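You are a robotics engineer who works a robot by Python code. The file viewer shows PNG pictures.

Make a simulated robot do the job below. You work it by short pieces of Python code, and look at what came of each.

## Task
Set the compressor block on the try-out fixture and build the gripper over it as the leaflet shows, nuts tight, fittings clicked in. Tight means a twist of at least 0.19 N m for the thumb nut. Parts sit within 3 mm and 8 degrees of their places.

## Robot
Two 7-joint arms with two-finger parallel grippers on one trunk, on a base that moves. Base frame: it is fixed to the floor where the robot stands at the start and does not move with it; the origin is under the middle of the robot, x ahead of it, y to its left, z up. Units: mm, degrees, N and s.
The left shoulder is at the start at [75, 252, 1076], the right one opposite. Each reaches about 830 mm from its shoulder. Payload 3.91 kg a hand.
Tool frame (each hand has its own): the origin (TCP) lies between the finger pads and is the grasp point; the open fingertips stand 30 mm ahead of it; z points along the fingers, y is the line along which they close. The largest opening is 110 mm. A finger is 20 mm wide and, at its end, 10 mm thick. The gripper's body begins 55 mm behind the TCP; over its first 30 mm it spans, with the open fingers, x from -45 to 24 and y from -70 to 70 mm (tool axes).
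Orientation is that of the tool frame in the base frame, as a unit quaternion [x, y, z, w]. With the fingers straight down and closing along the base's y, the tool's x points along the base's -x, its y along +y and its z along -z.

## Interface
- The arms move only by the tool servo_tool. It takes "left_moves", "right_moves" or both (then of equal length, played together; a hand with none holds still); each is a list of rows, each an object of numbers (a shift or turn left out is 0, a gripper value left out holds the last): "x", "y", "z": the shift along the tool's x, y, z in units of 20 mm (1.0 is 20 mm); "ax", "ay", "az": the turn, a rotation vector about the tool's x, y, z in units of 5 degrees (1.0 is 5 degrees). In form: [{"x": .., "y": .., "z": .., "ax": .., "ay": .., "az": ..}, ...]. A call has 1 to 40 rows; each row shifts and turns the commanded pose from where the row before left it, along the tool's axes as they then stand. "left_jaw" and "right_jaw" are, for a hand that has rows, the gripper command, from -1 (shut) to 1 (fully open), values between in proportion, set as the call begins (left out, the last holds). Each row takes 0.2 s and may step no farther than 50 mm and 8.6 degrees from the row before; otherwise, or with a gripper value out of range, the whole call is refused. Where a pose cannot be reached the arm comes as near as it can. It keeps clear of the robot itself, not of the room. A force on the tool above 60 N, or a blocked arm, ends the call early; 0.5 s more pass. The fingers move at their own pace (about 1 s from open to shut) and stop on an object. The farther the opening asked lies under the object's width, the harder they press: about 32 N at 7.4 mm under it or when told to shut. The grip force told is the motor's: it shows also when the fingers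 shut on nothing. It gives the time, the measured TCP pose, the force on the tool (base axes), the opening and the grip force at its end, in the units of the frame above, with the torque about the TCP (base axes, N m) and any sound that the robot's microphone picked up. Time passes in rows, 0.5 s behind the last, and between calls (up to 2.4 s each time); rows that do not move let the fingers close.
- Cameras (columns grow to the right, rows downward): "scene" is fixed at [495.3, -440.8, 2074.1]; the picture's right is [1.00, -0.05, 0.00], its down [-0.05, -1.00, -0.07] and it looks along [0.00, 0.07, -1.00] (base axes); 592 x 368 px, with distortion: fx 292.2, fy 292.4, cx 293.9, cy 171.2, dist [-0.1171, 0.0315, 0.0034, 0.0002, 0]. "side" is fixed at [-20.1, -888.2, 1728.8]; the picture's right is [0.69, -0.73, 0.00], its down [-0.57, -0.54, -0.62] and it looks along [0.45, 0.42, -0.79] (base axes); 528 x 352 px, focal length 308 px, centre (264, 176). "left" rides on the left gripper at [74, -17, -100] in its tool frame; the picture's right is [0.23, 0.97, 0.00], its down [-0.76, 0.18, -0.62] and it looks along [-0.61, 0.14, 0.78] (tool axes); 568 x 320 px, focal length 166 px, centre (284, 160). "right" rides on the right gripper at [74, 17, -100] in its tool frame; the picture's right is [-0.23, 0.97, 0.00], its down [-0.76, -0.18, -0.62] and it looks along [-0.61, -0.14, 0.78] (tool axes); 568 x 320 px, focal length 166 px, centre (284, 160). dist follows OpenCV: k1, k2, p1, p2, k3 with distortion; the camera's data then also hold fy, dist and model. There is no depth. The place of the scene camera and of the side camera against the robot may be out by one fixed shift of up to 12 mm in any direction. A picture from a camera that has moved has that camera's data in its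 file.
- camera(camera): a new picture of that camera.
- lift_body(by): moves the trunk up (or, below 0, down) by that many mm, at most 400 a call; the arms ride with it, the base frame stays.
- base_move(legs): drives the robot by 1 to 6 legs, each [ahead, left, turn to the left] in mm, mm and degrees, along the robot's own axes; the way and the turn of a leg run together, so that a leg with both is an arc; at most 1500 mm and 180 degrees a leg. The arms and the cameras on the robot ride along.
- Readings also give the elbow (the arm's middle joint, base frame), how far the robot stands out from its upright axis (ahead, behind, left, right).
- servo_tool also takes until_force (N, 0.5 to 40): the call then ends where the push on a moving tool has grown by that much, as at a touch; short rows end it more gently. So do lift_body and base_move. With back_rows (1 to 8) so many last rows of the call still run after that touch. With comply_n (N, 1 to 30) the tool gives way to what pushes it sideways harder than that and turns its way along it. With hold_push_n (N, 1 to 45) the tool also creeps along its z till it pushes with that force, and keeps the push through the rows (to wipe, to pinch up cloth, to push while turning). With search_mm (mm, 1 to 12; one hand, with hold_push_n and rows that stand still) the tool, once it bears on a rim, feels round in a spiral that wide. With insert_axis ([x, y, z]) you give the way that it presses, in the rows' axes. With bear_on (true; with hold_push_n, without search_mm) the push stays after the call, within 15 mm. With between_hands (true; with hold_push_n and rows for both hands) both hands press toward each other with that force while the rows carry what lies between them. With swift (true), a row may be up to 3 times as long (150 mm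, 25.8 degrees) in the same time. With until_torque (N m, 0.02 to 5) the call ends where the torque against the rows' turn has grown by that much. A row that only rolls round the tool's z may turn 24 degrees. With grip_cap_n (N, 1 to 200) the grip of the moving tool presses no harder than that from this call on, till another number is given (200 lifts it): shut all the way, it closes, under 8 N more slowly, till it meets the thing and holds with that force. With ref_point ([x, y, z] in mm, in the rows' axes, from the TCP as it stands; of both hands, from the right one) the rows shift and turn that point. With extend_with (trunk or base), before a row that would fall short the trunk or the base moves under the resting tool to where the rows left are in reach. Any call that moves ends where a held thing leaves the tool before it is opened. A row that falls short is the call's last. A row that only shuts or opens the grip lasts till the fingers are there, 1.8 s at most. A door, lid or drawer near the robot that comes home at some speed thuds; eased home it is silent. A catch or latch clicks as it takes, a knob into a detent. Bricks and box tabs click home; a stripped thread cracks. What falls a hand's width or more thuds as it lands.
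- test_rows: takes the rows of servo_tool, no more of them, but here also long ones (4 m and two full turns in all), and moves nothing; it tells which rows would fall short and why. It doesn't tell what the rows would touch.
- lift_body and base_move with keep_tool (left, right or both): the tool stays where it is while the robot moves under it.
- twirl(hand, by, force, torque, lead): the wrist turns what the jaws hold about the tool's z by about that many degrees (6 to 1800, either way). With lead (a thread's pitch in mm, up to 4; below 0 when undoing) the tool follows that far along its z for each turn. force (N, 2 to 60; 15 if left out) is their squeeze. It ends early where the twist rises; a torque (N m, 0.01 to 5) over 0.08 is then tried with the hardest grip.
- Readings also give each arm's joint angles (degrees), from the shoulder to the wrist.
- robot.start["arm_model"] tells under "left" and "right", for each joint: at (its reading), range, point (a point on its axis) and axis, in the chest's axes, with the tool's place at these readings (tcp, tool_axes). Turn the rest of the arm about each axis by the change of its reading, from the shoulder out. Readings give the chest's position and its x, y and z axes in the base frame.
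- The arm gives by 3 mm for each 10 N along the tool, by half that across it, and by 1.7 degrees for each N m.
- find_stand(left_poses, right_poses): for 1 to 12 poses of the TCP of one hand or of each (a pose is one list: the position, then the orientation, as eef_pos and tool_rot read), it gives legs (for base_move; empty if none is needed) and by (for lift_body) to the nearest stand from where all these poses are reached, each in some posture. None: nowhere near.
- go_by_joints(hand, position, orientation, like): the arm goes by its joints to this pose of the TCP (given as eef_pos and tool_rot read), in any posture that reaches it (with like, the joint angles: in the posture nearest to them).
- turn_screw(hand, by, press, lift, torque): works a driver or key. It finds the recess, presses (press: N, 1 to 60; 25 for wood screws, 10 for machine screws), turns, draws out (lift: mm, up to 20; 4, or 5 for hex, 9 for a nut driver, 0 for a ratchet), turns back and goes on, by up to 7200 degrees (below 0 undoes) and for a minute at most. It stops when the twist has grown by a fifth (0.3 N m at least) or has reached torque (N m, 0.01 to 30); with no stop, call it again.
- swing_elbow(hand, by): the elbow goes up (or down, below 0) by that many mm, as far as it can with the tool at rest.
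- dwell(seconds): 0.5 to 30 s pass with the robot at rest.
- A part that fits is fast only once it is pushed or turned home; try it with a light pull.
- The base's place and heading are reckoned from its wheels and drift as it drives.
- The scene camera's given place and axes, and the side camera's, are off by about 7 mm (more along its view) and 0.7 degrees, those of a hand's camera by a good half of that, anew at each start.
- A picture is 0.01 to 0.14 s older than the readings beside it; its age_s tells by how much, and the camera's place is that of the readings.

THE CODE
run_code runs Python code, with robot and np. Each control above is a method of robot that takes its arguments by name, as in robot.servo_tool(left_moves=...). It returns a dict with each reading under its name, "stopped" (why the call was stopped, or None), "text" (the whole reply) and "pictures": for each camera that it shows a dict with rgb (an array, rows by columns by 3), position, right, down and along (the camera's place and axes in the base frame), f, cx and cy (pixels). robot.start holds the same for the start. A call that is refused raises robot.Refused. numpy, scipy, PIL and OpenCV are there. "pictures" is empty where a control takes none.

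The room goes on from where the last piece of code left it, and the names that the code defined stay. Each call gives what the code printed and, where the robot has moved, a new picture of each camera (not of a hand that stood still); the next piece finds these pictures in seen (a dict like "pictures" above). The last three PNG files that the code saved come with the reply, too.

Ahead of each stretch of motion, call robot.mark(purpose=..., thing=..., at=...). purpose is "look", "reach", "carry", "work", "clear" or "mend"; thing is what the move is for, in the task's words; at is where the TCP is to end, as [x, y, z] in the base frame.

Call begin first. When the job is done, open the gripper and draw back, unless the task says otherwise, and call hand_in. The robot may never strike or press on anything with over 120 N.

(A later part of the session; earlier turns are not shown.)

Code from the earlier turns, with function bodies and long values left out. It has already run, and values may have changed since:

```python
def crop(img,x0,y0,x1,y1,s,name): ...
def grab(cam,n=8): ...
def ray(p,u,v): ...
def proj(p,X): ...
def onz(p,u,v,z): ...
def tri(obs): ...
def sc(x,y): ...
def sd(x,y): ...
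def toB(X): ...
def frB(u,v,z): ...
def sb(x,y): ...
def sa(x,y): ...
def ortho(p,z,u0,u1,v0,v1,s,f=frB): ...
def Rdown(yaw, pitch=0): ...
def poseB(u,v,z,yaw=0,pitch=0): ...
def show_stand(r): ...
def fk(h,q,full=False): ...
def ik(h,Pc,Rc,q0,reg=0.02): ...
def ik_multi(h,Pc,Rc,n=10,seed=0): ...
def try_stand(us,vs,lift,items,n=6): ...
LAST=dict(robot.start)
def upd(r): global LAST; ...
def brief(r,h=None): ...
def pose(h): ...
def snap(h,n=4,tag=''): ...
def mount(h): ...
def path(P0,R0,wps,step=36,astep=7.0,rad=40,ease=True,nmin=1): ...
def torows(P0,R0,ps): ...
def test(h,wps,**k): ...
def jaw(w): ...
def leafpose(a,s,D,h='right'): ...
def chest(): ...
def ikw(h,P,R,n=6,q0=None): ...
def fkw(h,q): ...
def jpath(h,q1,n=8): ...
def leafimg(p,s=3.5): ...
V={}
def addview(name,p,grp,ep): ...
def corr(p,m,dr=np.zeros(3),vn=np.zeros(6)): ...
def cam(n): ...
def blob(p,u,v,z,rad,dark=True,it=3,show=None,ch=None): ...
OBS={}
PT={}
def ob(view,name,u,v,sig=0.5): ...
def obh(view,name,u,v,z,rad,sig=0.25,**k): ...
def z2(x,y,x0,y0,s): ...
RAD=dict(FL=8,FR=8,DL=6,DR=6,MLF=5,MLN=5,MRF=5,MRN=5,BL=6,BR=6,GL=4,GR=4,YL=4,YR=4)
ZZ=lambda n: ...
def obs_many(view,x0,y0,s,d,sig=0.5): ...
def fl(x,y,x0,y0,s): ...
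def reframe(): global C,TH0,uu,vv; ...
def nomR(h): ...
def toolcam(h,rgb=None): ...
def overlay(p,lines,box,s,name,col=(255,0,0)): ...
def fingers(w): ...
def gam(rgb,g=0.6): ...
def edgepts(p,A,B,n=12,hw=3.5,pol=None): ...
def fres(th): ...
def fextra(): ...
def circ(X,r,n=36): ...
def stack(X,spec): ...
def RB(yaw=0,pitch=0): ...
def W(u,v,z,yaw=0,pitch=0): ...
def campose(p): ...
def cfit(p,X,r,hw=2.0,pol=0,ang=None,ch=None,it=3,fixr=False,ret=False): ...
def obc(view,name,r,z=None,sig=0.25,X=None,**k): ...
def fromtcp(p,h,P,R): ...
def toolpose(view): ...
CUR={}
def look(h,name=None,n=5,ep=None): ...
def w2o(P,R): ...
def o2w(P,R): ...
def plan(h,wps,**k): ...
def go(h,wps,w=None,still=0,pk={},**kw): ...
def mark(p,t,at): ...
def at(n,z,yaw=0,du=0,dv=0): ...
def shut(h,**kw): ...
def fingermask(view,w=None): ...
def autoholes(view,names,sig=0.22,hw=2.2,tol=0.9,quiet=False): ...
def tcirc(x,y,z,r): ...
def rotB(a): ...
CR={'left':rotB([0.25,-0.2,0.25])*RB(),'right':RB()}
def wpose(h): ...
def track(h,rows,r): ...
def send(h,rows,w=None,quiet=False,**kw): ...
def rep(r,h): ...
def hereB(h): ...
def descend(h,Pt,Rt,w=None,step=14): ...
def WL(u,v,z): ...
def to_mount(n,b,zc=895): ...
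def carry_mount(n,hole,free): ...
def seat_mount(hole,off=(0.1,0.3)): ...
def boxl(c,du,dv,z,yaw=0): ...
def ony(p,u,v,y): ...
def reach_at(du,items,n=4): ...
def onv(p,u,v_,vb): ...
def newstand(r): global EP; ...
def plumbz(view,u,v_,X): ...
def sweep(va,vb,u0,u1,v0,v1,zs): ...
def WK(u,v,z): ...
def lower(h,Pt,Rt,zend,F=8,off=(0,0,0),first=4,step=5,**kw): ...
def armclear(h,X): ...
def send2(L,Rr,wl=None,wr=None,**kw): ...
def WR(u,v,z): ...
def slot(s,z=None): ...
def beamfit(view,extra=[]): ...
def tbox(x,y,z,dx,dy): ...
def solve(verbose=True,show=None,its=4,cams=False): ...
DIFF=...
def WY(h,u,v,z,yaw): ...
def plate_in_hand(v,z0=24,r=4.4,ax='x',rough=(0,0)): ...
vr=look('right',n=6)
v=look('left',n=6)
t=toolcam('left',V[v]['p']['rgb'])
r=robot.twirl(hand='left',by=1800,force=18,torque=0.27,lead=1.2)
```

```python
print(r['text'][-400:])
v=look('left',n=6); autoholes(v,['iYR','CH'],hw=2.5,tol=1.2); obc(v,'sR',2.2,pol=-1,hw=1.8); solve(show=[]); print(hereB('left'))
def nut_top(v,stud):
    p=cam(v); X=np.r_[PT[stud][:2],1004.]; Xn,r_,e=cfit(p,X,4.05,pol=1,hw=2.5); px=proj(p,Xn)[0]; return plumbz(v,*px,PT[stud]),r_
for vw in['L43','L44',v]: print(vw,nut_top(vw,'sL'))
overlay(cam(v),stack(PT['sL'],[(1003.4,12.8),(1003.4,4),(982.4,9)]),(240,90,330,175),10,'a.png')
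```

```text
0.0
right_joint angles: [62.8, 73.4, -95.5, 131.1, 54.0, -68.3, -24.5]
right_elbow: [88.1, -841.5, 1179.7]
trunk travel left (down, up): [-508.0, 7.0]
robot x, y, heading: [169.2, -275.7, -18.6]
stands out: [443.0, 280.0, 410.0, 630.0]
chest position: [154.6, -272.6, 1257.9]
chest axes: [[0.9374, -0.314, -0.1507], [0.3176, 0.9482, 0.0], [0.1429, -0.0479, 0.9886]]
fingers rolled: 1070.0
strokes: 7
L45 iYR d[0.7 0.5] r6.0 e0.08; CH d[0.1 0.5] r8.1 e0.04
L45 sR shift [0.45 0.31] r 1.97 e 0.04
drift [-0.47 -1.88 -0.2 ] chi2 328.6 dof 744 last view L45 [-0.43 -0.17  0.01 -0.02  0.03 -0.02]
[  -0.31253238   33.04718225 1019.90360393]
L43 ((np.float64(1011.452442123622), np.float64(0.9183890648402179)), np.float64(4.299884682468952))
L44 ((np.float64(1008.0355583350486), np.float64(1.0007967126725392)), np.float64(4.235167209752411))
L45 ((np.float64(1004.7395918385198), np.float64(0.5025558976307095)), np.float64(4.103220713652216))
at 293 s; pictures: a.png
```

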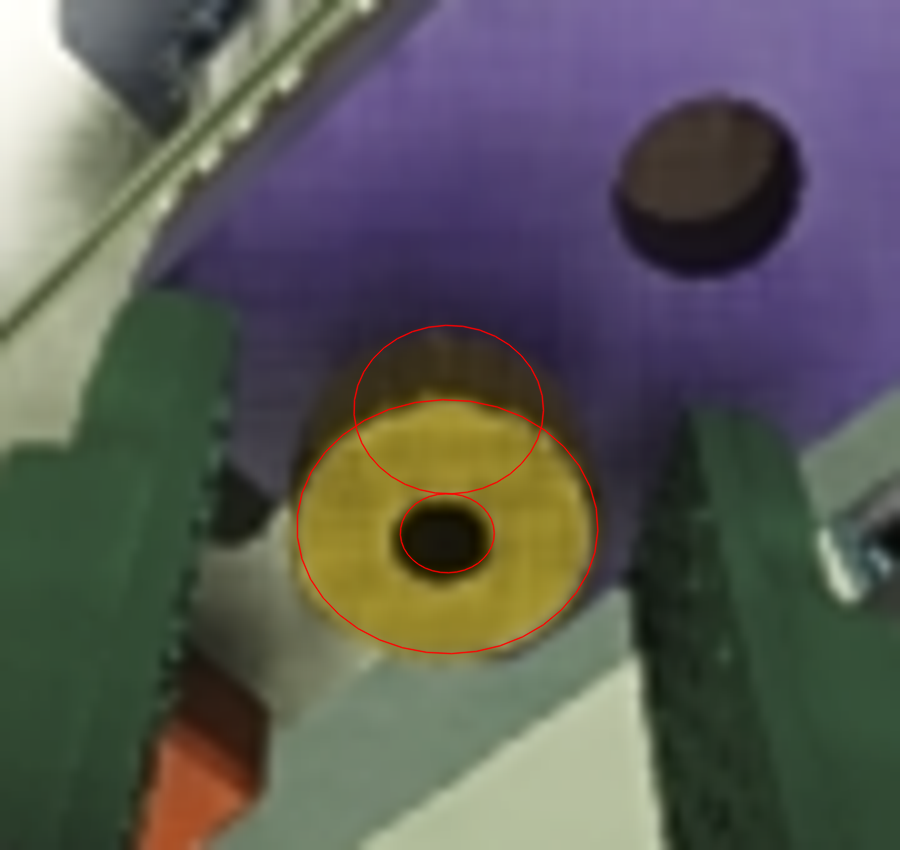

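```python
r=robot.twirl(hand='left',by=1080,force=18,torque=0.27,lead=1.0); upd(r); rep(r,'left'); CR['left']=o2w(*pose('left'))[1]; print(r['stopped']); print(r['text'][-300:])
v=look('left',n=6); autoholes(v,['iYR','CH','iYL','iGL'],hw=2.5,tol=1.2); solve(show=[]); print(hereB('left'),nut_top(v,'sL'))
```

```text
t341.0 left B[   0.3   32.7 1019. ] rot[  0.1   0.  -69.2] F[-0.3 -1.   0. ] T[-0.02  0.    0.02] w38.7 g0.0 q[  68   18  -65  111   67 -113   13] elb[ -68.  317. 1100.] stop:the twist at the wrist rose to the torque asked for
   >> ['fingers rolled: 364.0', 'strokes: 6', 'stopped: the twist at the wrist rose to the torque asked for']
the twist at the wrist rose to the torque asked for
 y, heading: [169.2, -275.7, -18.6]
stands out: [423.0, 280.0, 395.0, 630.0]
chest position: [154.6, -272.6, 1257.9]
chest axes: [[0.9374, -0.314, -0.1507], [0.3176, 0.9482, 0.0], [0.1429, -0.0479, 0.9886]]
fingers rolled: 364.0
strokes: 6
stopped: the twist at the wrist rose to the torque asked for
L46 iYL d[-0.1  0.1] r6.0 e0.08; iGL d[ 0.1 -0. ] r5.0 e0.09
drift [-0.47 -1.88 -0.19] chi2 328.9 dof 748 last view L46 [-0.06 -0.    0.13 -0.    0.    0.01]
[  -0.55998586   32.04887045 1018.20013611] ((np.float64(1003.5003316783517), np.float64(0.15631172577855051)), np.float64(4.0439108578911505))
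at 341 s; pictures: scene, left, side
```

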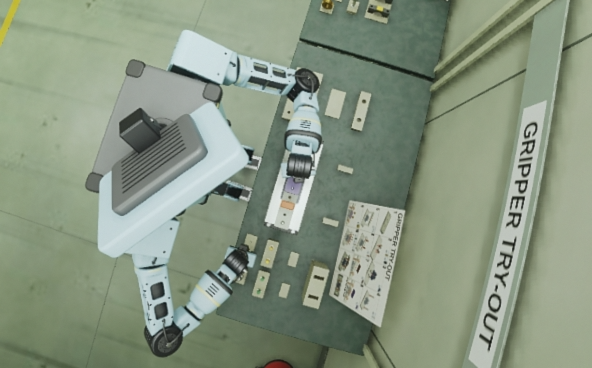

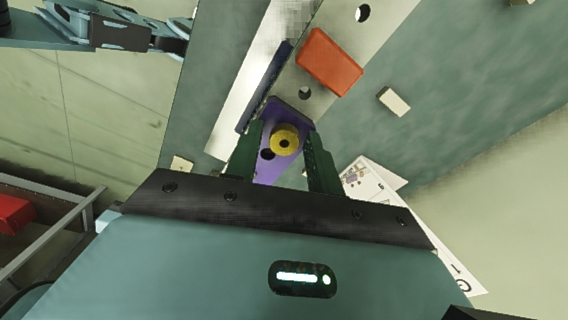

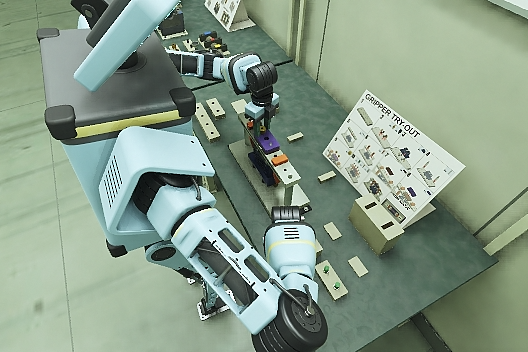

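```python
b=hereB('left'); CUR['right']=(vr,LAST['t']); nr=toB(PT['nutR']); print(hereB('right'),nr)
wl=[(frB(b[0],b[1],1075),CR['left']),W(0,335,1085,0)]
test('left',wl,rad=30,step=36)
L=plan('left',wl,rad=30,step=36)
P0,R0=wpose('right'); zs=[853,843,833,826,823.5]; gl=frB(nr[0],nr[1],823.5)
Rr=torows(P0,R0,[(np.r_[P0[:2]+(gl[:2]-P0[:2])*min(1,(i+1)/2),z],R0) for i,z in enumerate(zs)])
mark('reach','second thumb nut',gl)
send2(L,[{}]*(len(L)-len(Rr))+Rr)
v=look('right',n=5); t=toolcam('right',V[v]['p']['rgb']); print(hereB('right'),cfit(t,np.array([0,0,16.3]),4,pol=1,hw=3))
overlay(t,[tcirc(0,0,16.3,12.8),tcirc(0,0,16.3,4)],(240,95,330,175),9,'a.png')
```

```text
[-116.76299972 -334.38221382  859.28782452] [-116.55346367 -333.314861    807.56780145]
13 rows: every row is in reach
t344.0 left B[   0.9  336.  1085.1] rot[-0.4  0.2 -0.1] F[ 0.1  0.3 -0.4] T[ 0.01 -0.03  0.01] w38.7 g0.1 q[ 83  71 -68 121  90 -98  48] elb[-223.  544. 1230.] stop:
t344.0 right B[-117.2 -333.6  824.4] rot[-0.1  0.1 90. ] F[ 0.   0.  -0.1] T[-0.02  0.03  0.  ] w43.5 g0.0 q[ 59  70 -97 126  50 -65 -24] elb[-246. -568. 1161.] stop:
[-117.0689275  -332.39833473  823.43183629] (array([-0.86522459, -0.82859367, 16.3       ]), np.float64(3.8091076376928066), np.float64(0.041559223030993714))
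at 344 s; pictures: scene, right, left, side, a.png
```

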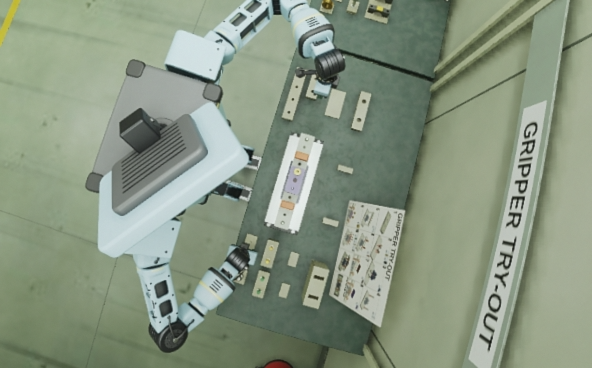

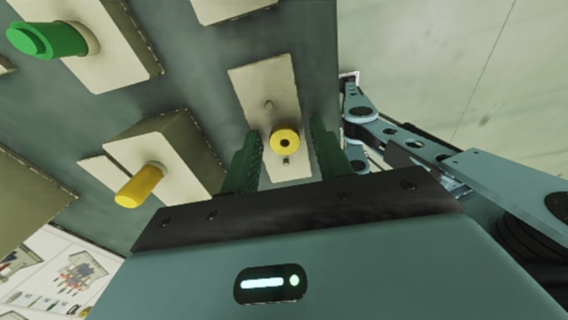

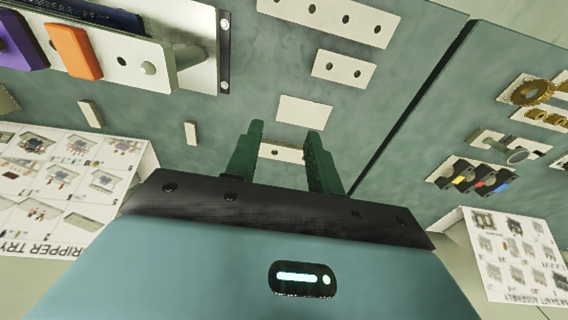

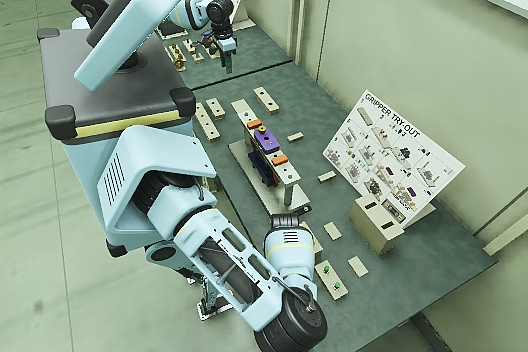

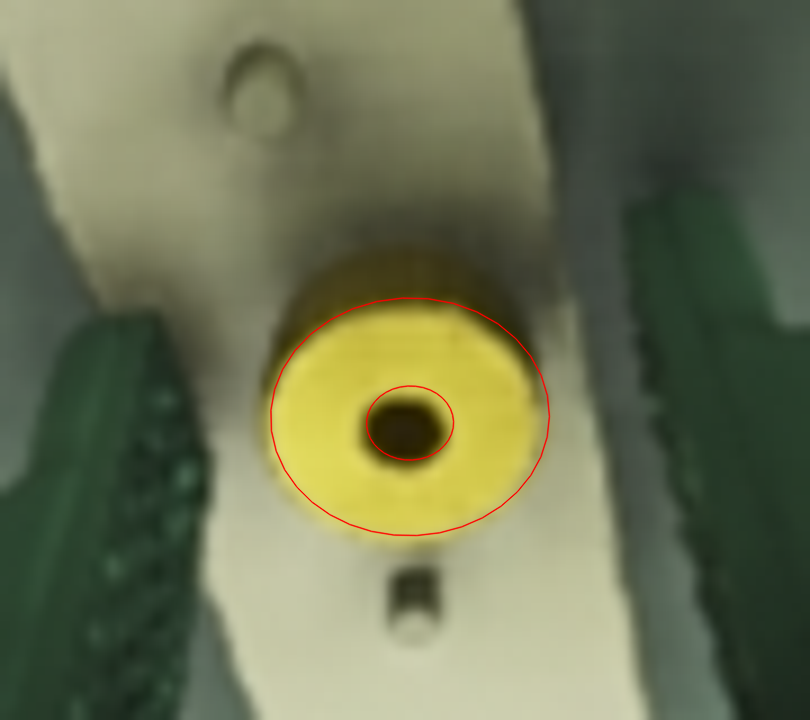

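```python
print(hereB('right'),hereB('left'))
print({k:np.round(v,1) for k,v in PT.items()})
print(list(V.keys()))
print(CUR)
```

```text
[-117.0689275  -332.39833473  823.43183629] [   0.9118267   335.97204906 1085.1       ]
{'BL': array([ 755.3, -285.3,  821.5]), 'BR': array([ 649.7, -597.8,  821.5]), 'DL': array([ 536.5, -309.4,  809.4]), 'DR': array([ 490.5, -445.8,  809.4]), 'FL': array([ 566.3, -221.3,  809.4]), 'FR': array([ 460.5, -533.8,  809.4]), 'GL': array([ 745.4, -314.8,  821.5]), 'GR': array([ 659.6, -568.4,  821.5]), 'MLF': array([ 551.8, -348.4,  809.4]), 'MLN': array([ 500.7, -331. ,  809.4]), 'MRF': array([ 526. , -424.2,  809.4]), 'MRN': array([ 475. , -406.8,  809.4]), 'YL': array([ 723.7, -379.1,  821.5]), 'YR': array([ 681.2, -504.1,  821.5]), 'bkhR': array([ 943.8, -274.1,  790.4]), 'bmFL': array([ 788.8, -275.3,  821.6]), 'bmFR': array([ 670.3, -624.6,  821.5]), 'bmNL': array([ 735.4, -257.4,  821.5]), 'bmNR': array([ 616.3, -607.6,  821.5]), 'cylL': array([ 973.8, -182.5,  861.1]), 'cylR': array([ 956.5, -233.8,  861.1]), 'd1top': array([614.2,  29.2, 847.5]), 'd2top': array([633.9,  88. , 847.5]), 'fxFL': array([ 645.7, -217.3,  809.4]), 'fxFR': array([ 522.6, -585.3,  809.4]), 'fxNL': array([ 505.7, -168.2,  809.4]), 'fxNR': array([ 380.2, -538.4,  809.4]), 'g11': array([ 770.8, -583.5,  867.4]), 'g12': array([ 746.8, -679.5,  863.4]), 'g13': array([ 718.3, -776.6,  867.2]), 'g21': array([ 814.4, -594.3,  941.7]), 'g22': array([ 786.1, -691.1,  943.5]), 'g23': array([ 758.8, -787.5,  944.6]), 'hdFL': array([667.5, 110. , 805.6]), 'hdFR': array([626.7,  -7.6, 805.6]), 'hdNL': array([621.4, 124.7, 805.6]), 'hdNR': array([582.1,   7.6, 805.6]), 'hmFL': array([596.2, 133.8, 805.5]), 'hmFR': array([ 512.6, -103.8,  803.1]), 'hmNL': array([550.2, 148.4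, 805.5]), 'hmNR': array([472. , -85.5, 805.5]), 'hnFR': array([728.7, -97.6, 786.2]), 'hnNL': array([705.7,  47.7, 786.2]), 'hnNR': array([663.9, -75.1, 786.2]), 'hpFR': array([ 823.7, -160.7,  807.7]), 'hpNR': array([ 777.7, -145. ,  807.7]), 'lfBL': array([ 755.3, -464.1,  784.5]), 'lfBR': array([ 645.5, -874. ,  777.3]), 'lfTL': array([ 903.4, -505.1, 1043. ]), 'lfTR': array([ 791.7, -912.6, 1042.6]), 'm1': array([503.7, -64.3, 826.1]), 'm2': array([524. ,  -5.8, 826.1]), 'm3': array([543.5,  53.3, 826.1]), 'm4': array([563.3, 112.2, 826.2]), 'nutL': array([705.2, -53.2, 807.2]), 'nutR': array([ 295.7, -656.7,  807.6]), 'p1top': array([ 814.9, -110. ,  973. ]), 'p2top': array([843.8, -25.1, 973. ]), 'purple': array([ 455. , -834.6,  800. ]), 'silver': array([ 268.3, -768.8,  832.7]), 'bkhL': array([ 988.3, -140.1,  790.4]), 'brL': array([ 501.7, -686.9,  795.3]), 'brR': array([ 476.3, -745.3,  795.3]), 'puL': array([ 473.4, -807.9,  800. ]), 'puR': array([ 437.5, -861. ,  800. ]), 'hjNR': array([ 525.3, -866.9,  894.6]), 'hjFL': array([ 637.3, -736.2,  894.6]), 'j2NR': array([ 542.5, -845.3,  909.1]), 'hjFR': array([ 586.4, -888.9,  894.6]), 'hjNL': array([ 576.2, -714.7,  894.6]), 'j1FL': array([ 621.8, -760.1,  909.1]), 'j1FR': array([ 614.2, -783.4,  909.1]), 'j1NL': array([ 576.7, -744.4,  909.1]), 'j1NR': array([ 568.7, -767.9,  909.1]), 'j2FL': array([ 596.1, -837.7,  909.1]), 'j2FR': array([ 588.6, -860.9,  909.1]), 'j2NL': array([ 551.2, -820.9,  909.1]), 'iYL': array([ 533.8, -314.9,  961.1]), 'iYR': array([ 491.5, -439.9,  961.1]), 'iGL': array([ 555.6, -250.7,  961.1]), 'iGR': array([ 469.6, -504.2,  961.1]), 'tL': array([ 566.2, -221.2,  973.6]), 'tR': array([ 460.5, -533.3,  973.6]), 'sL': array([ 522.8, -347.1,  992.5]), 'sR': array([ 502.3, -407.7,  992.4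]), 'CH': array([ 513.5, -377.1,  982.7])}
['scene', 'side', 'L0', 'R0', 'L1', 'R1', 'R2', 'R3', 'R4', 'L2', 'L3', 'L4', 'L5', 'L6', 'L7', 'L8', 'L9', 'L10', 'L11', 'L12', 'L13', 'L14', 'L15', 'L16', 'L17', 'L18', 'L19', 'L20', 'L21', 'L22', 'R5', 'L23', 'L24', 'L25', 'R6', 'L26', 'L27', 'L28', 'L29', 'L30', 'L31', 'L32', 'L33', 'L34', 'L35', 'L36', 'L37', 'L38', 'L39', 'R7', 'R8', 'R9', 'R10', 'R11', 'R12', 'R13', 'R14', 'R15', 'R16', 'R17', 'R18', 'R19', 'R20', 'L40', 'L41', 'R21', 'L42', 'L43', 'L44', 'L45', 'L46', 'R22']
{'right': ('R22', 344.0), 'left': ('L46', 341.0)}
at 344 s; pictures: none, as the robot has not moved
```

```python
p=cam('R22'); crop(gam(p['rgb'],0.8),0,0,568,320,2.5,'a.png')
P,R=toolpose('R22'); print(R.inv().apply(PT['nutR']-P).round(1), toB(PT['nutR']).round(1))
print(LAST['right_joint angles'],toB(np.array(LAST['right_elbow'])))
wps=[WY('right',-116,-333,885,90),WY('right',-62,-333,935,90),WY('right',-15,-285,1035,90),WY('right',-0.8,-31.2,1039,90)]
r=test('right',wps)
s=grab('scene',4); crop(s['rgb'],200,60,480,260,5,'b.png')
```

```text
[ 0.9 -0.5 15.9] [-116.6 -333.3  807.6]
[59.2, 70.4, -96.9, 126.2, 50.2, -64.7, -23.9] [-246.02051799 -567.94689892 1161.2       ]
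16 rows: every row is in reach
at 344 s; pictures: scene, side, a.png, b.png
```

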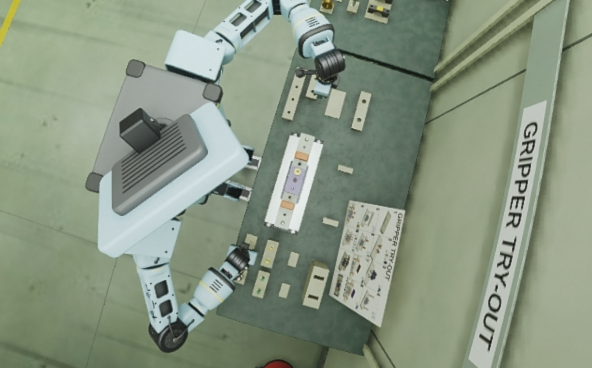

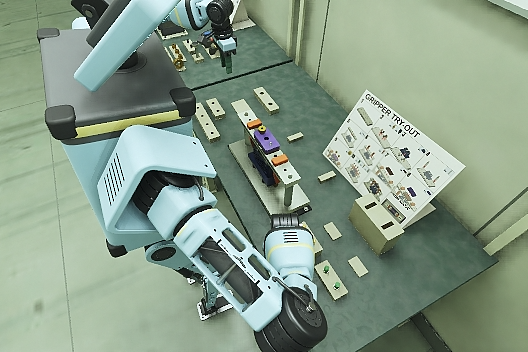

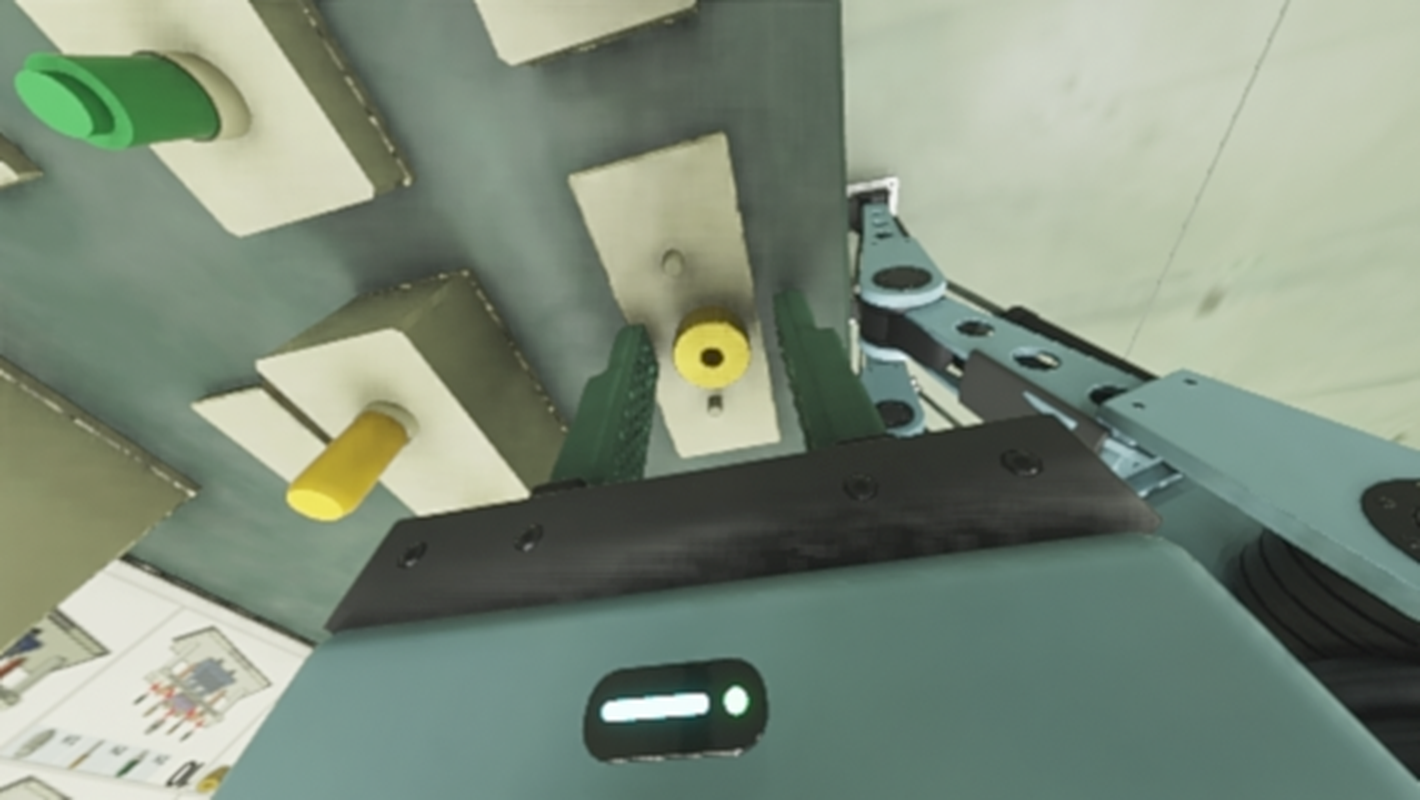

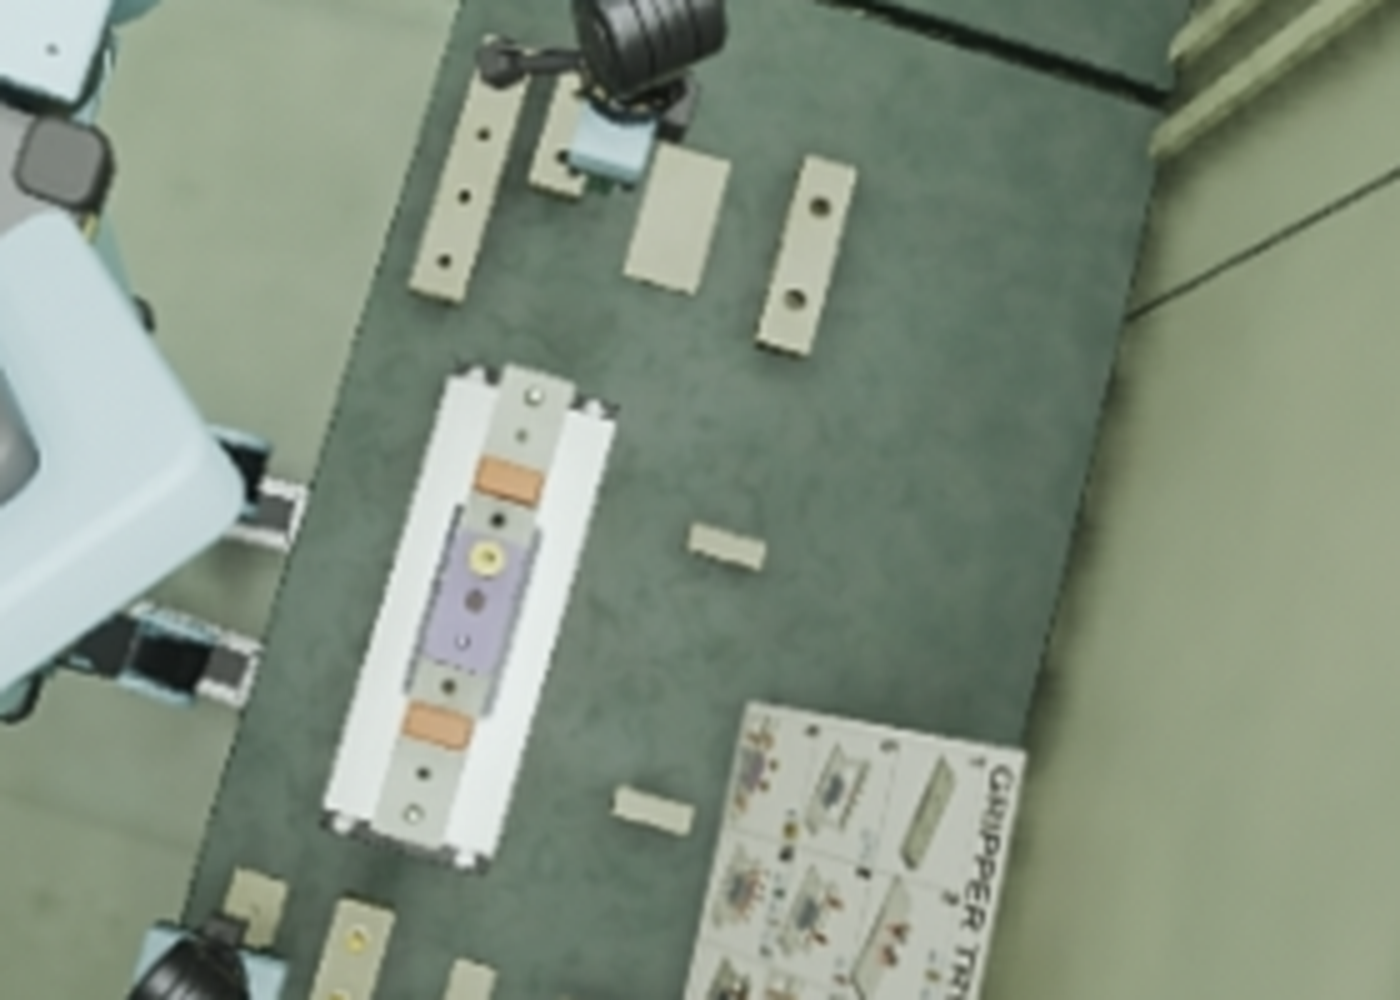

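```python
p=cam('R22'); X,r_,e=cfit(p,PT['nutR'],4.05,pol=1,hw=2.5); print(R.inv().apply(X-P).round(2),r_,e)
X,r_,e=cfit(p,PT['nutR'],12.8,pol=-1,hw=2.5,ch=[0.5,0.5,-1]); print(R.inv().apply(X-P).round(2),r_,e)
overlay(p,[circ(X,12.8),circ(X,4.05)],(230,95,350,195),8,'a.png');
print(('R22','nutR') in OBS)
```

```text
[-0.59 -0.77 15.86] 3.7953960939855422 0.04208821466719192
[-0.24 -0.77 15.86] 12.602684960992978 0.06293119323076657
False
at 344 s; pictures: a.png
```

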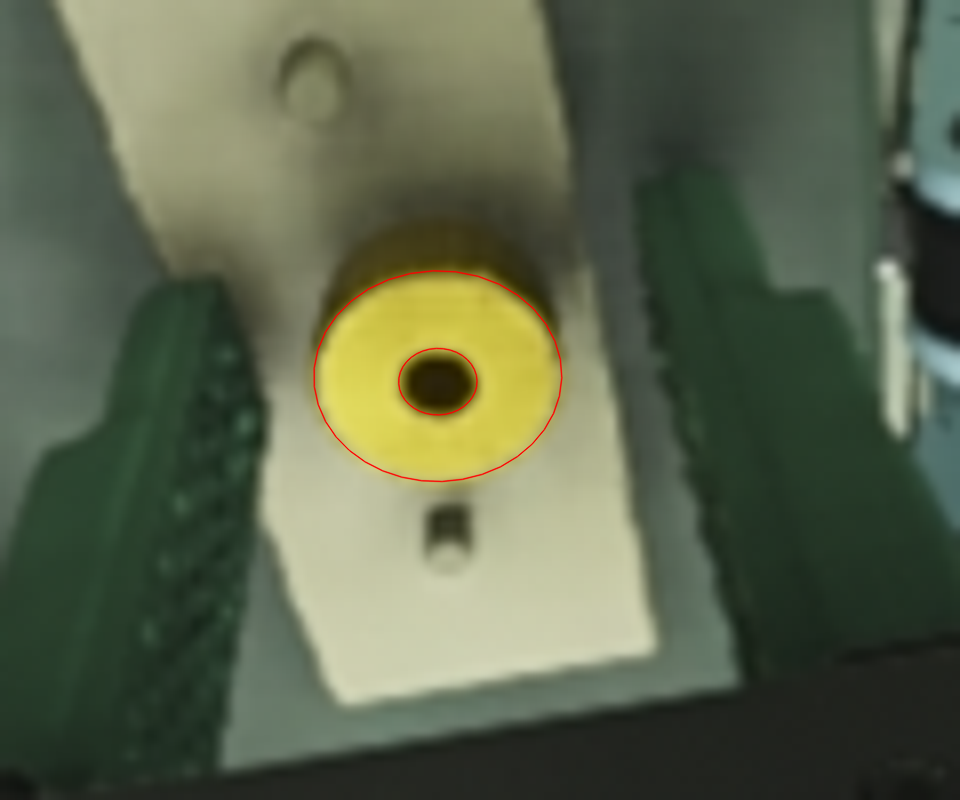

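```python
mark('reach','thumb nut',frB(-116.6,-333,823.5))
r=send('right',[dict(x=-0.03,y=-0.04)],w=0)
print(r['right_width'],r['right_grip_force'])
if r['right_grip_force']<20:
    r=send('right',[{}])
if 22.5<r['right_width']<26:
    wps=[WY('right',-116,-333,880,90),WY('right',-66,-328,940,90),WY('right',-15,-270,1035,90),WY('right',-0.8,-31.2,1039,90)]
    t=test('right',wps)
    if 'every row' in t['text']:
        mark('carry','thumb nut',frB(-0.8,-31.2,1027))
        r=go('right',wps)
        v=look('right'); print(v); autoholes(v,['iYL','iYR','iGL','iGR','CH']); 
        crop(gam(cam(v)['rgb'],0.8),150,20,450,220,4,'a.png')
```

```text
t344.8 right B[-116.2 -335.3  824.6] rot[-0.1  0.1 90. ] F[-0.3  0.4 -0.2] T[ 0.01 -0.01 -0.01] w24.6 g32.4 q[ 59  70 -97 126  50 -65 -24] elb[-248. -572. 1162.] stop:
24.6 32.4
16 rows: every row is in reach
t348.4 right B[  -0.   -28.6 1038.7] rot[-0.1  0.1 90. ] F[-0.8 -0.6 -0.3] T[0.04 0.   0.02] w24.6 g31.9 q[ 88  17 -83 107  81 -97   0] elb[ -33. -328. 1197.] stop:
R23
R23 iYR d[1.1 2.5] r6.1 e0.12
at 348 s; pictures: scene, right, side, a.png
```

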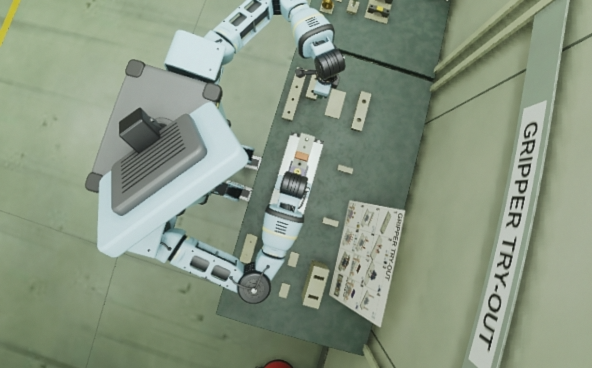

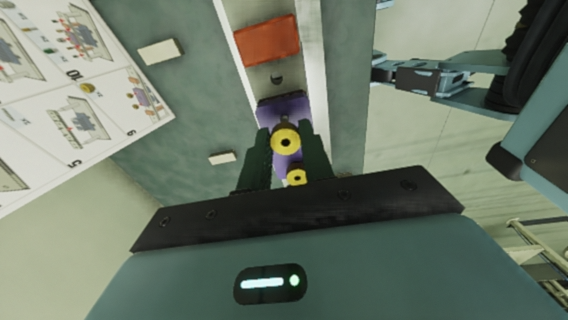

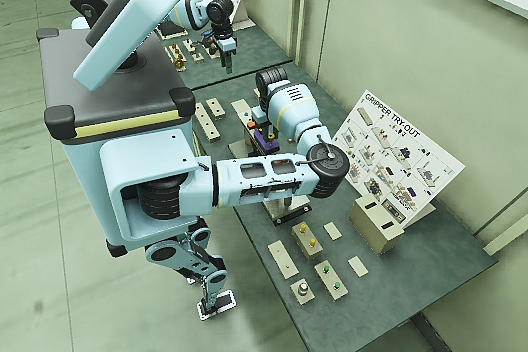

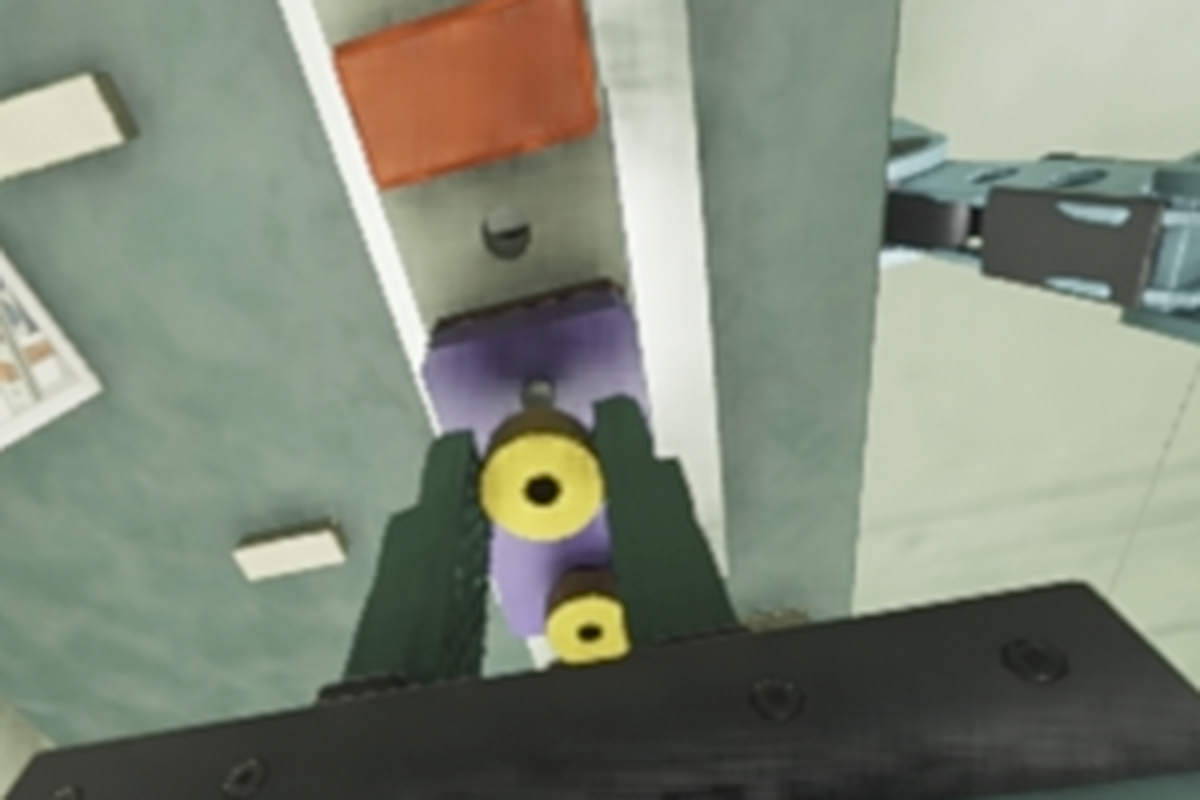

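```python
PT['nL']=np.r_[PT['sL'][:2],1003.5]; DIFF.append(('sL','nL',[0,0,11.0],[0.25,0.25,0.4]))
obc('R23','nL',4.05,pol=1,hw=3)
solve(show=['sR','sL','nL','iYR','CH'])
p=cam('R23'); P,R=toolpose('R23'); print(toB(P))
tc=toolcam('right',p['rgb'])
def tfit(tc,X,r,**k):
    # level circle in tool frame: use world fit then convert
    pass
Xw=P+R.apply([0,0,17.0])
X,r_,e=cfit(p,Xw,4.05,pol=1,hw=2.5); print('hole',R.inv().apply(X-P).round(2),r_,e)
X2,r_,e=cfit(p,Xw,12.8,pol=-1,hw=2.5,ch=[0.5,0.5,-1]); print('rim',R.inv().apply(X2-P).round(2),r_,e)
overlay(p,[circ(X2,12.8),circ(PT['sR'],4),circ(np.r_[PT['sR'][:2],982.4],4),circ(PT['nL'],12.8),circ(PT['iYR'],5.8)],(240,60,340,190),9,'a.png');
crop(gam(p['rgb'],0.6),260,100,310,160,16,'b.png')
```

```text
R23 nL shift [1.58 3.6 ] r 3.5 e 0.04
drift [-0.55 -1.93 -0.19] chi2 341.8 dof 752 last view R23 [-1.39 -1.36 -0.77 -0.07  0.05  0.02]
CH [ -0.1   1.5 982.9] [0.4 0.4 0.8]
iYR [ -0.8 -65.1 961.3] [0.4 0.3 0.7]
nL [  -0.7   32.9 1003.8] [0.4 0.4 0.8]
sL [ -0.9  32.9 992.7] [0.4 0.4 0.7]
sR [ -0.8 -31.1 992.6] [0.4 0.3 0.7]
[  -0.63956924  -28.64955279 1038.78451968]
hole [-1.02 -0.13 17.  ] 3.7728669890715496 0.04066469410188582
rim [-0.83 -0.18 17.  ] 12.810418965828973 0.13227839861967064
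at 348 s; pictures: a.png, b.png
```

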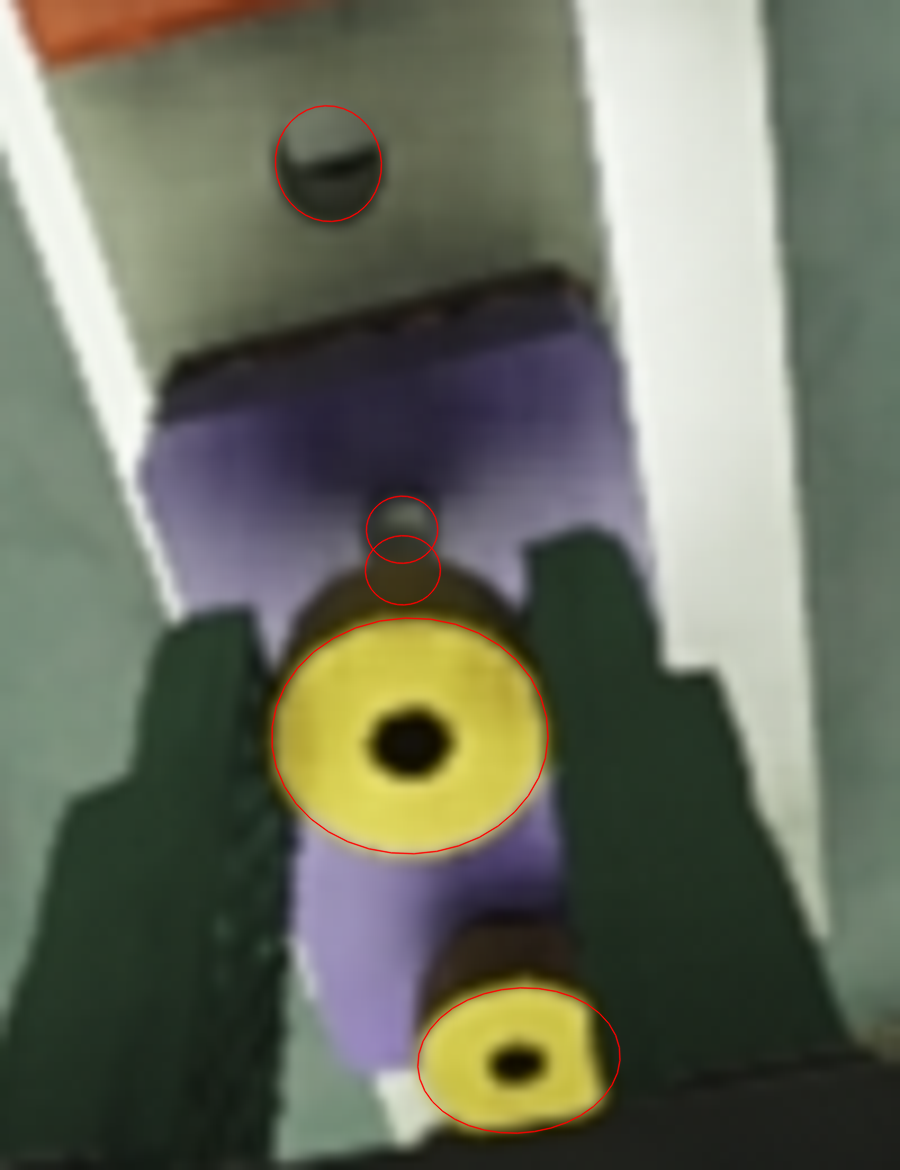

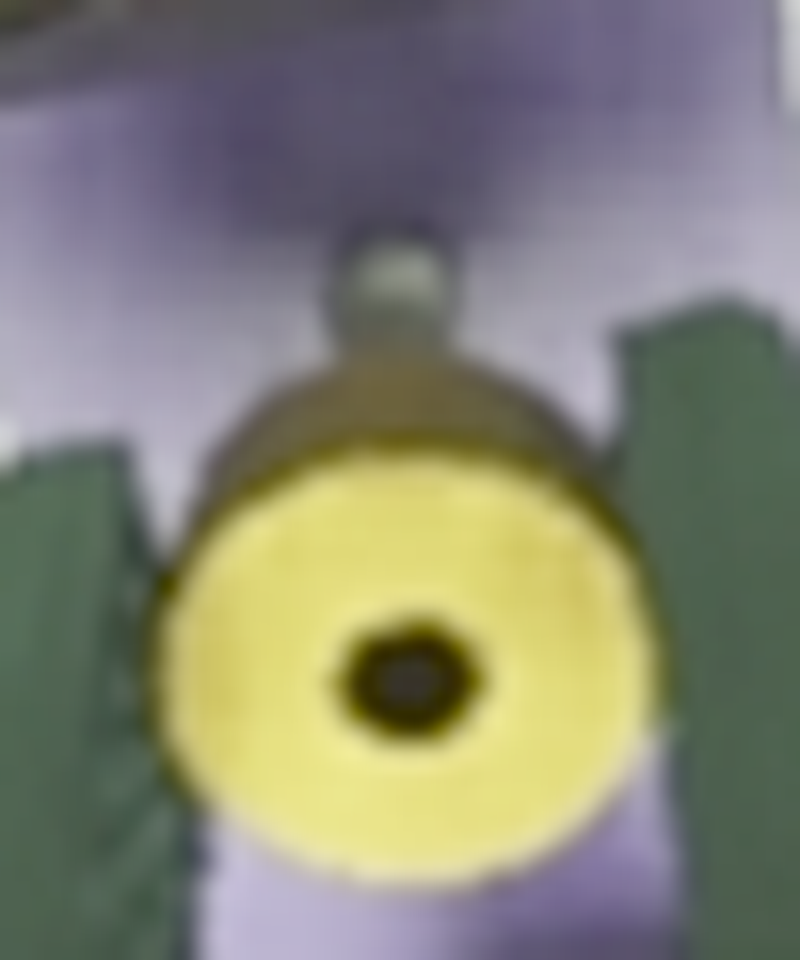

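```python
mark('carry','thumb nut',frB(-0.8,-31.2,1027))
r=lower('right',PT['sR'],CR['right'],1014,F=4,off=(-0.8,-0.15,37),first=2,step=2.5)
v=look('right'); autoholes(v,['iYR']); obc(v,'nL',4.05,pol=1,hw=3); solve(show=['sR'])
p=cam(v); P,R=toolpose(v); print(toB(P))
Xw=P+R.apply([0,0,17.0]); X2,r_,e=cfit(p,Xw,12.8,pol=-1,hw=2.5,ch=[0.5,0.5,-1]); print('rim',R.inv().apply(X2-P).round(2),r_,e,toB(X2))
overlay(p,[circ(X2,12.8),circ(np.r_[PT['sR'][:2],982.4],4),circ(PT['nL'],12.8),circ(PT['iYR'],5.8)],(240,60,340,190),9,'a.png');
print([l for l in r['text'].split('\n') if 'allow' in l])
```

```text
t350.6 right B[  -0.9  -32.3 1024.5] rot[-0.   0.3 90. ] F[0.8 0.1 0.4] T[-0.02  0.05 -0.01] w24.6 g32.4 q[ 86  17 -84 108  80 -96  -1] elb[ -33. -335. 1186.] stop:stopped in row 9 (right hand): the force on the tool changed by as much as was asked; the 
R24 iYR d[-0.3  0.4] r5.9 e0.08
R24 nL shift [-2.17 -4.3 ] r 2.42 e 0.26
drift [-0.57 -1.96 -0.19] chi2 370.6 dof 756 last view R24 [ 0.18 -0.64  1.68  0.03 -0.01 -0.06]
  bad R24 nL [-0.66  1.29]
sR [ -0.9 -31.1 992.5] [0.4 0.3 0.7]
[  -0.6564281   -31.62548117 1026.12866401]
rim [-0.84 -0.18 17.  ] 12.830240272130142 0.1392134018957962 [  -0.49528964  -30.76920066 1009.12869065]
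["right joints allow a turn about the tool's z of: [180.0, -170.0]"]
at 351 s; pictures: scene, right, side, a.png
```

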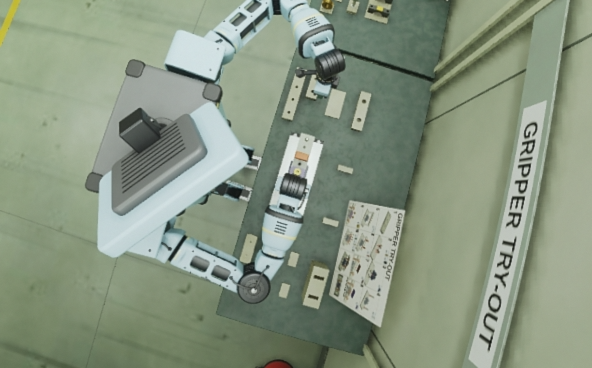

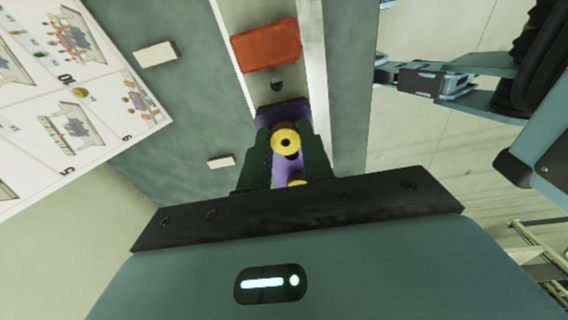

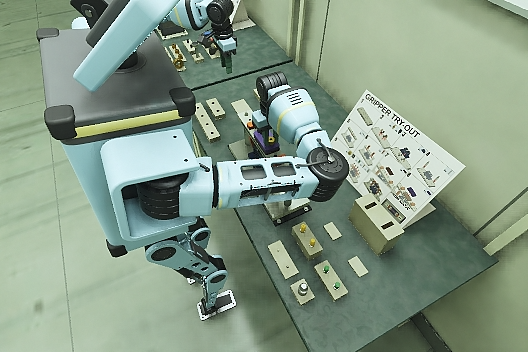

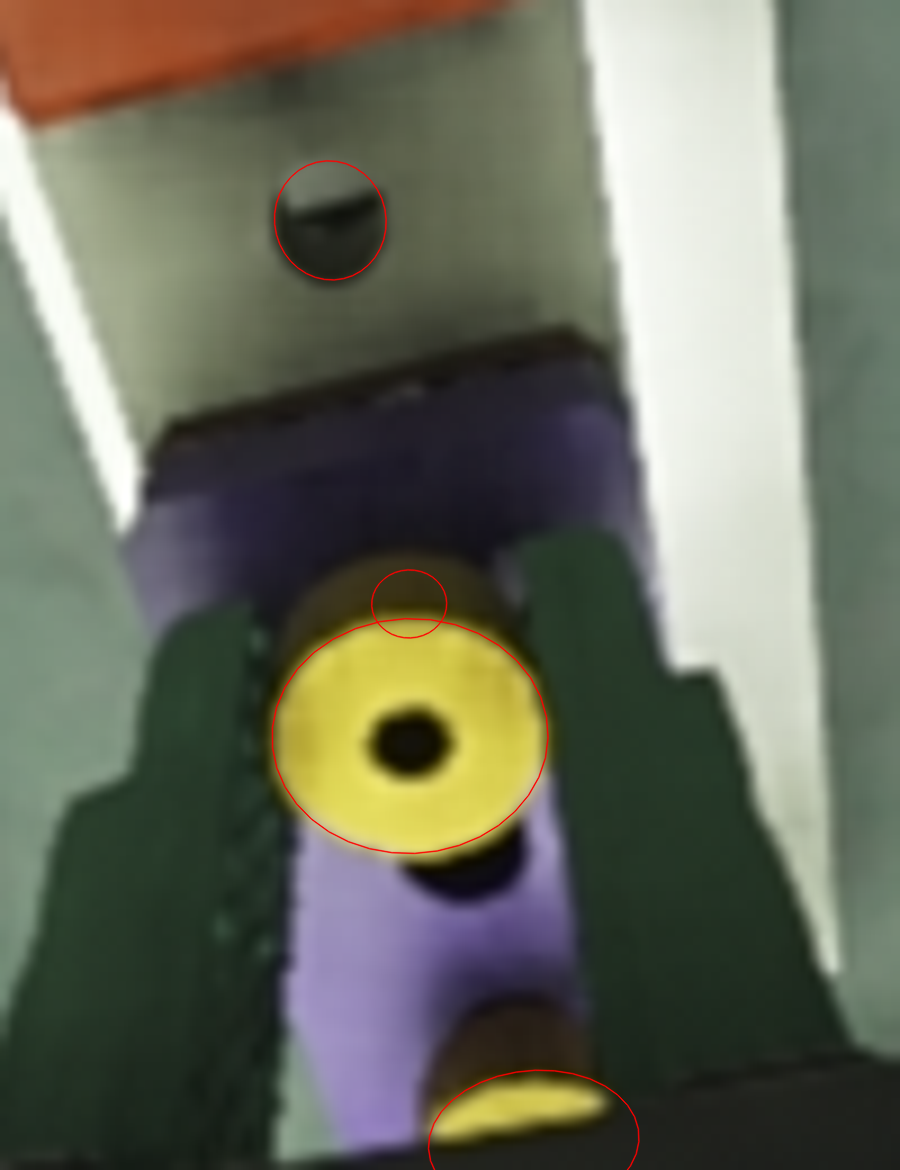

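```python
OBS.pop(('R24','nL'),None); solve(show=['sR'])
print(toB(toolpose('R24')[0]))
mark('work','thumb nut',frB(-0.8,-31.2,1021))
r=send('right',[dict(az=3.1)]*10,hold_push_n=4,until_torque=0.15)
print(r['text'])
v=look('right'); p=cam(v); P,R=toolpose(v); print(toB(P))
Xw=P+R.apply([0,0,17.0]); X2,r_,e=cfit(p,Xw,12.8,pol=-1,hw=2.5,ch=[0.5,0.5,-1]); print('rim',R.inv().apply(X2-P).round(2),r_,e,toB(X2))
overlay(p,[circ(X2,12.8),circ(np.r_[PT['sR'][:2],982.4],4),circ(PT['nL'],12.8),circ(PT['iYR'],5.8),circ(PT['CH'],7.9)],(220,40,360,190),7,'a.png');
```

```text
drift [-0.56 -1.95 -0.19] chi2 342.3 dof 754 last view R24 [ 0.15 -0.38 -0.05 -0.01 -0.01 -0.  ]
sR [ -0.9 -31.1 992.7] [0.4 0.3 0.7]
[  -0.80631219  -31.42704183 1024.35151583]
t353.1 right B[  -0.   -31.1 1024.2] rot[  0.1   0.  -65.2] F[-0.5  3.   4.6] T[-0.06  0.02  0.  ] w24.6 g31.9 q[  73   14  -70  108   69 -109  151] elb[ -52. -320. 1123.] stop:
t: 353.1
left_eef_pos: [620.9, -58.2, 1085.0]
left_tool_rot: [0.163, 0.987, -0.002, -0.001]
left_contact_force: [0.8, 0.6, 0.7]
left_ft_torque: [0.02, -0.04, 0.02]
left_width: 38.7
left_grip_force: 0.0
left_joint angles: [83.2, 71.2, -68.4, 120.6, 89.5, -98.4, 48.2]
left_elbow: [475.7, 208.6, 1231.4]
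right_eef_pos: [503.7, -406.0, 1024.2]
right_tool_rot: [0.668, 0.745, 0.001, 0.0]
right_contact_force: [0.5, 3.0, 4.6]
right_ft_torque: [-0.05, 0.04, 0.0]
right_width: 24.6
right_grip_force: 31.9
right_joint angles: [73.2, 14.3, -69.9, 107.7, 69.4, -108.9, 150.6]
right_elbow: [361.5, -664.6, 1123.2]
right joints allow a turn about the tool's z of: [20.0, -320.0]
trunk travel left (down, up): [-508.0, 6.0]
robot x, y, heading: [169.2, -275.7, -18.6]
stands out: [422.0, 280.0, 631.0, 370.0]
chest position: [154.2, -271.3, 1257.4]
chest axes: [[0.9377, -0.3142, -0.1483], [0.3176, 0.9482, -0.0003], [0.1407, -0.0469, 0.9889]]
[  -1.23016841  -30.58124786 1025.20138944]
rim [-0.15 -0.32 17.  ] 12.874019114302282 0.33349114326344903 [  -1.43479928  -30.8016048  1008.20148805]
at 353 s; pictures: scene, right, side, a.png
```

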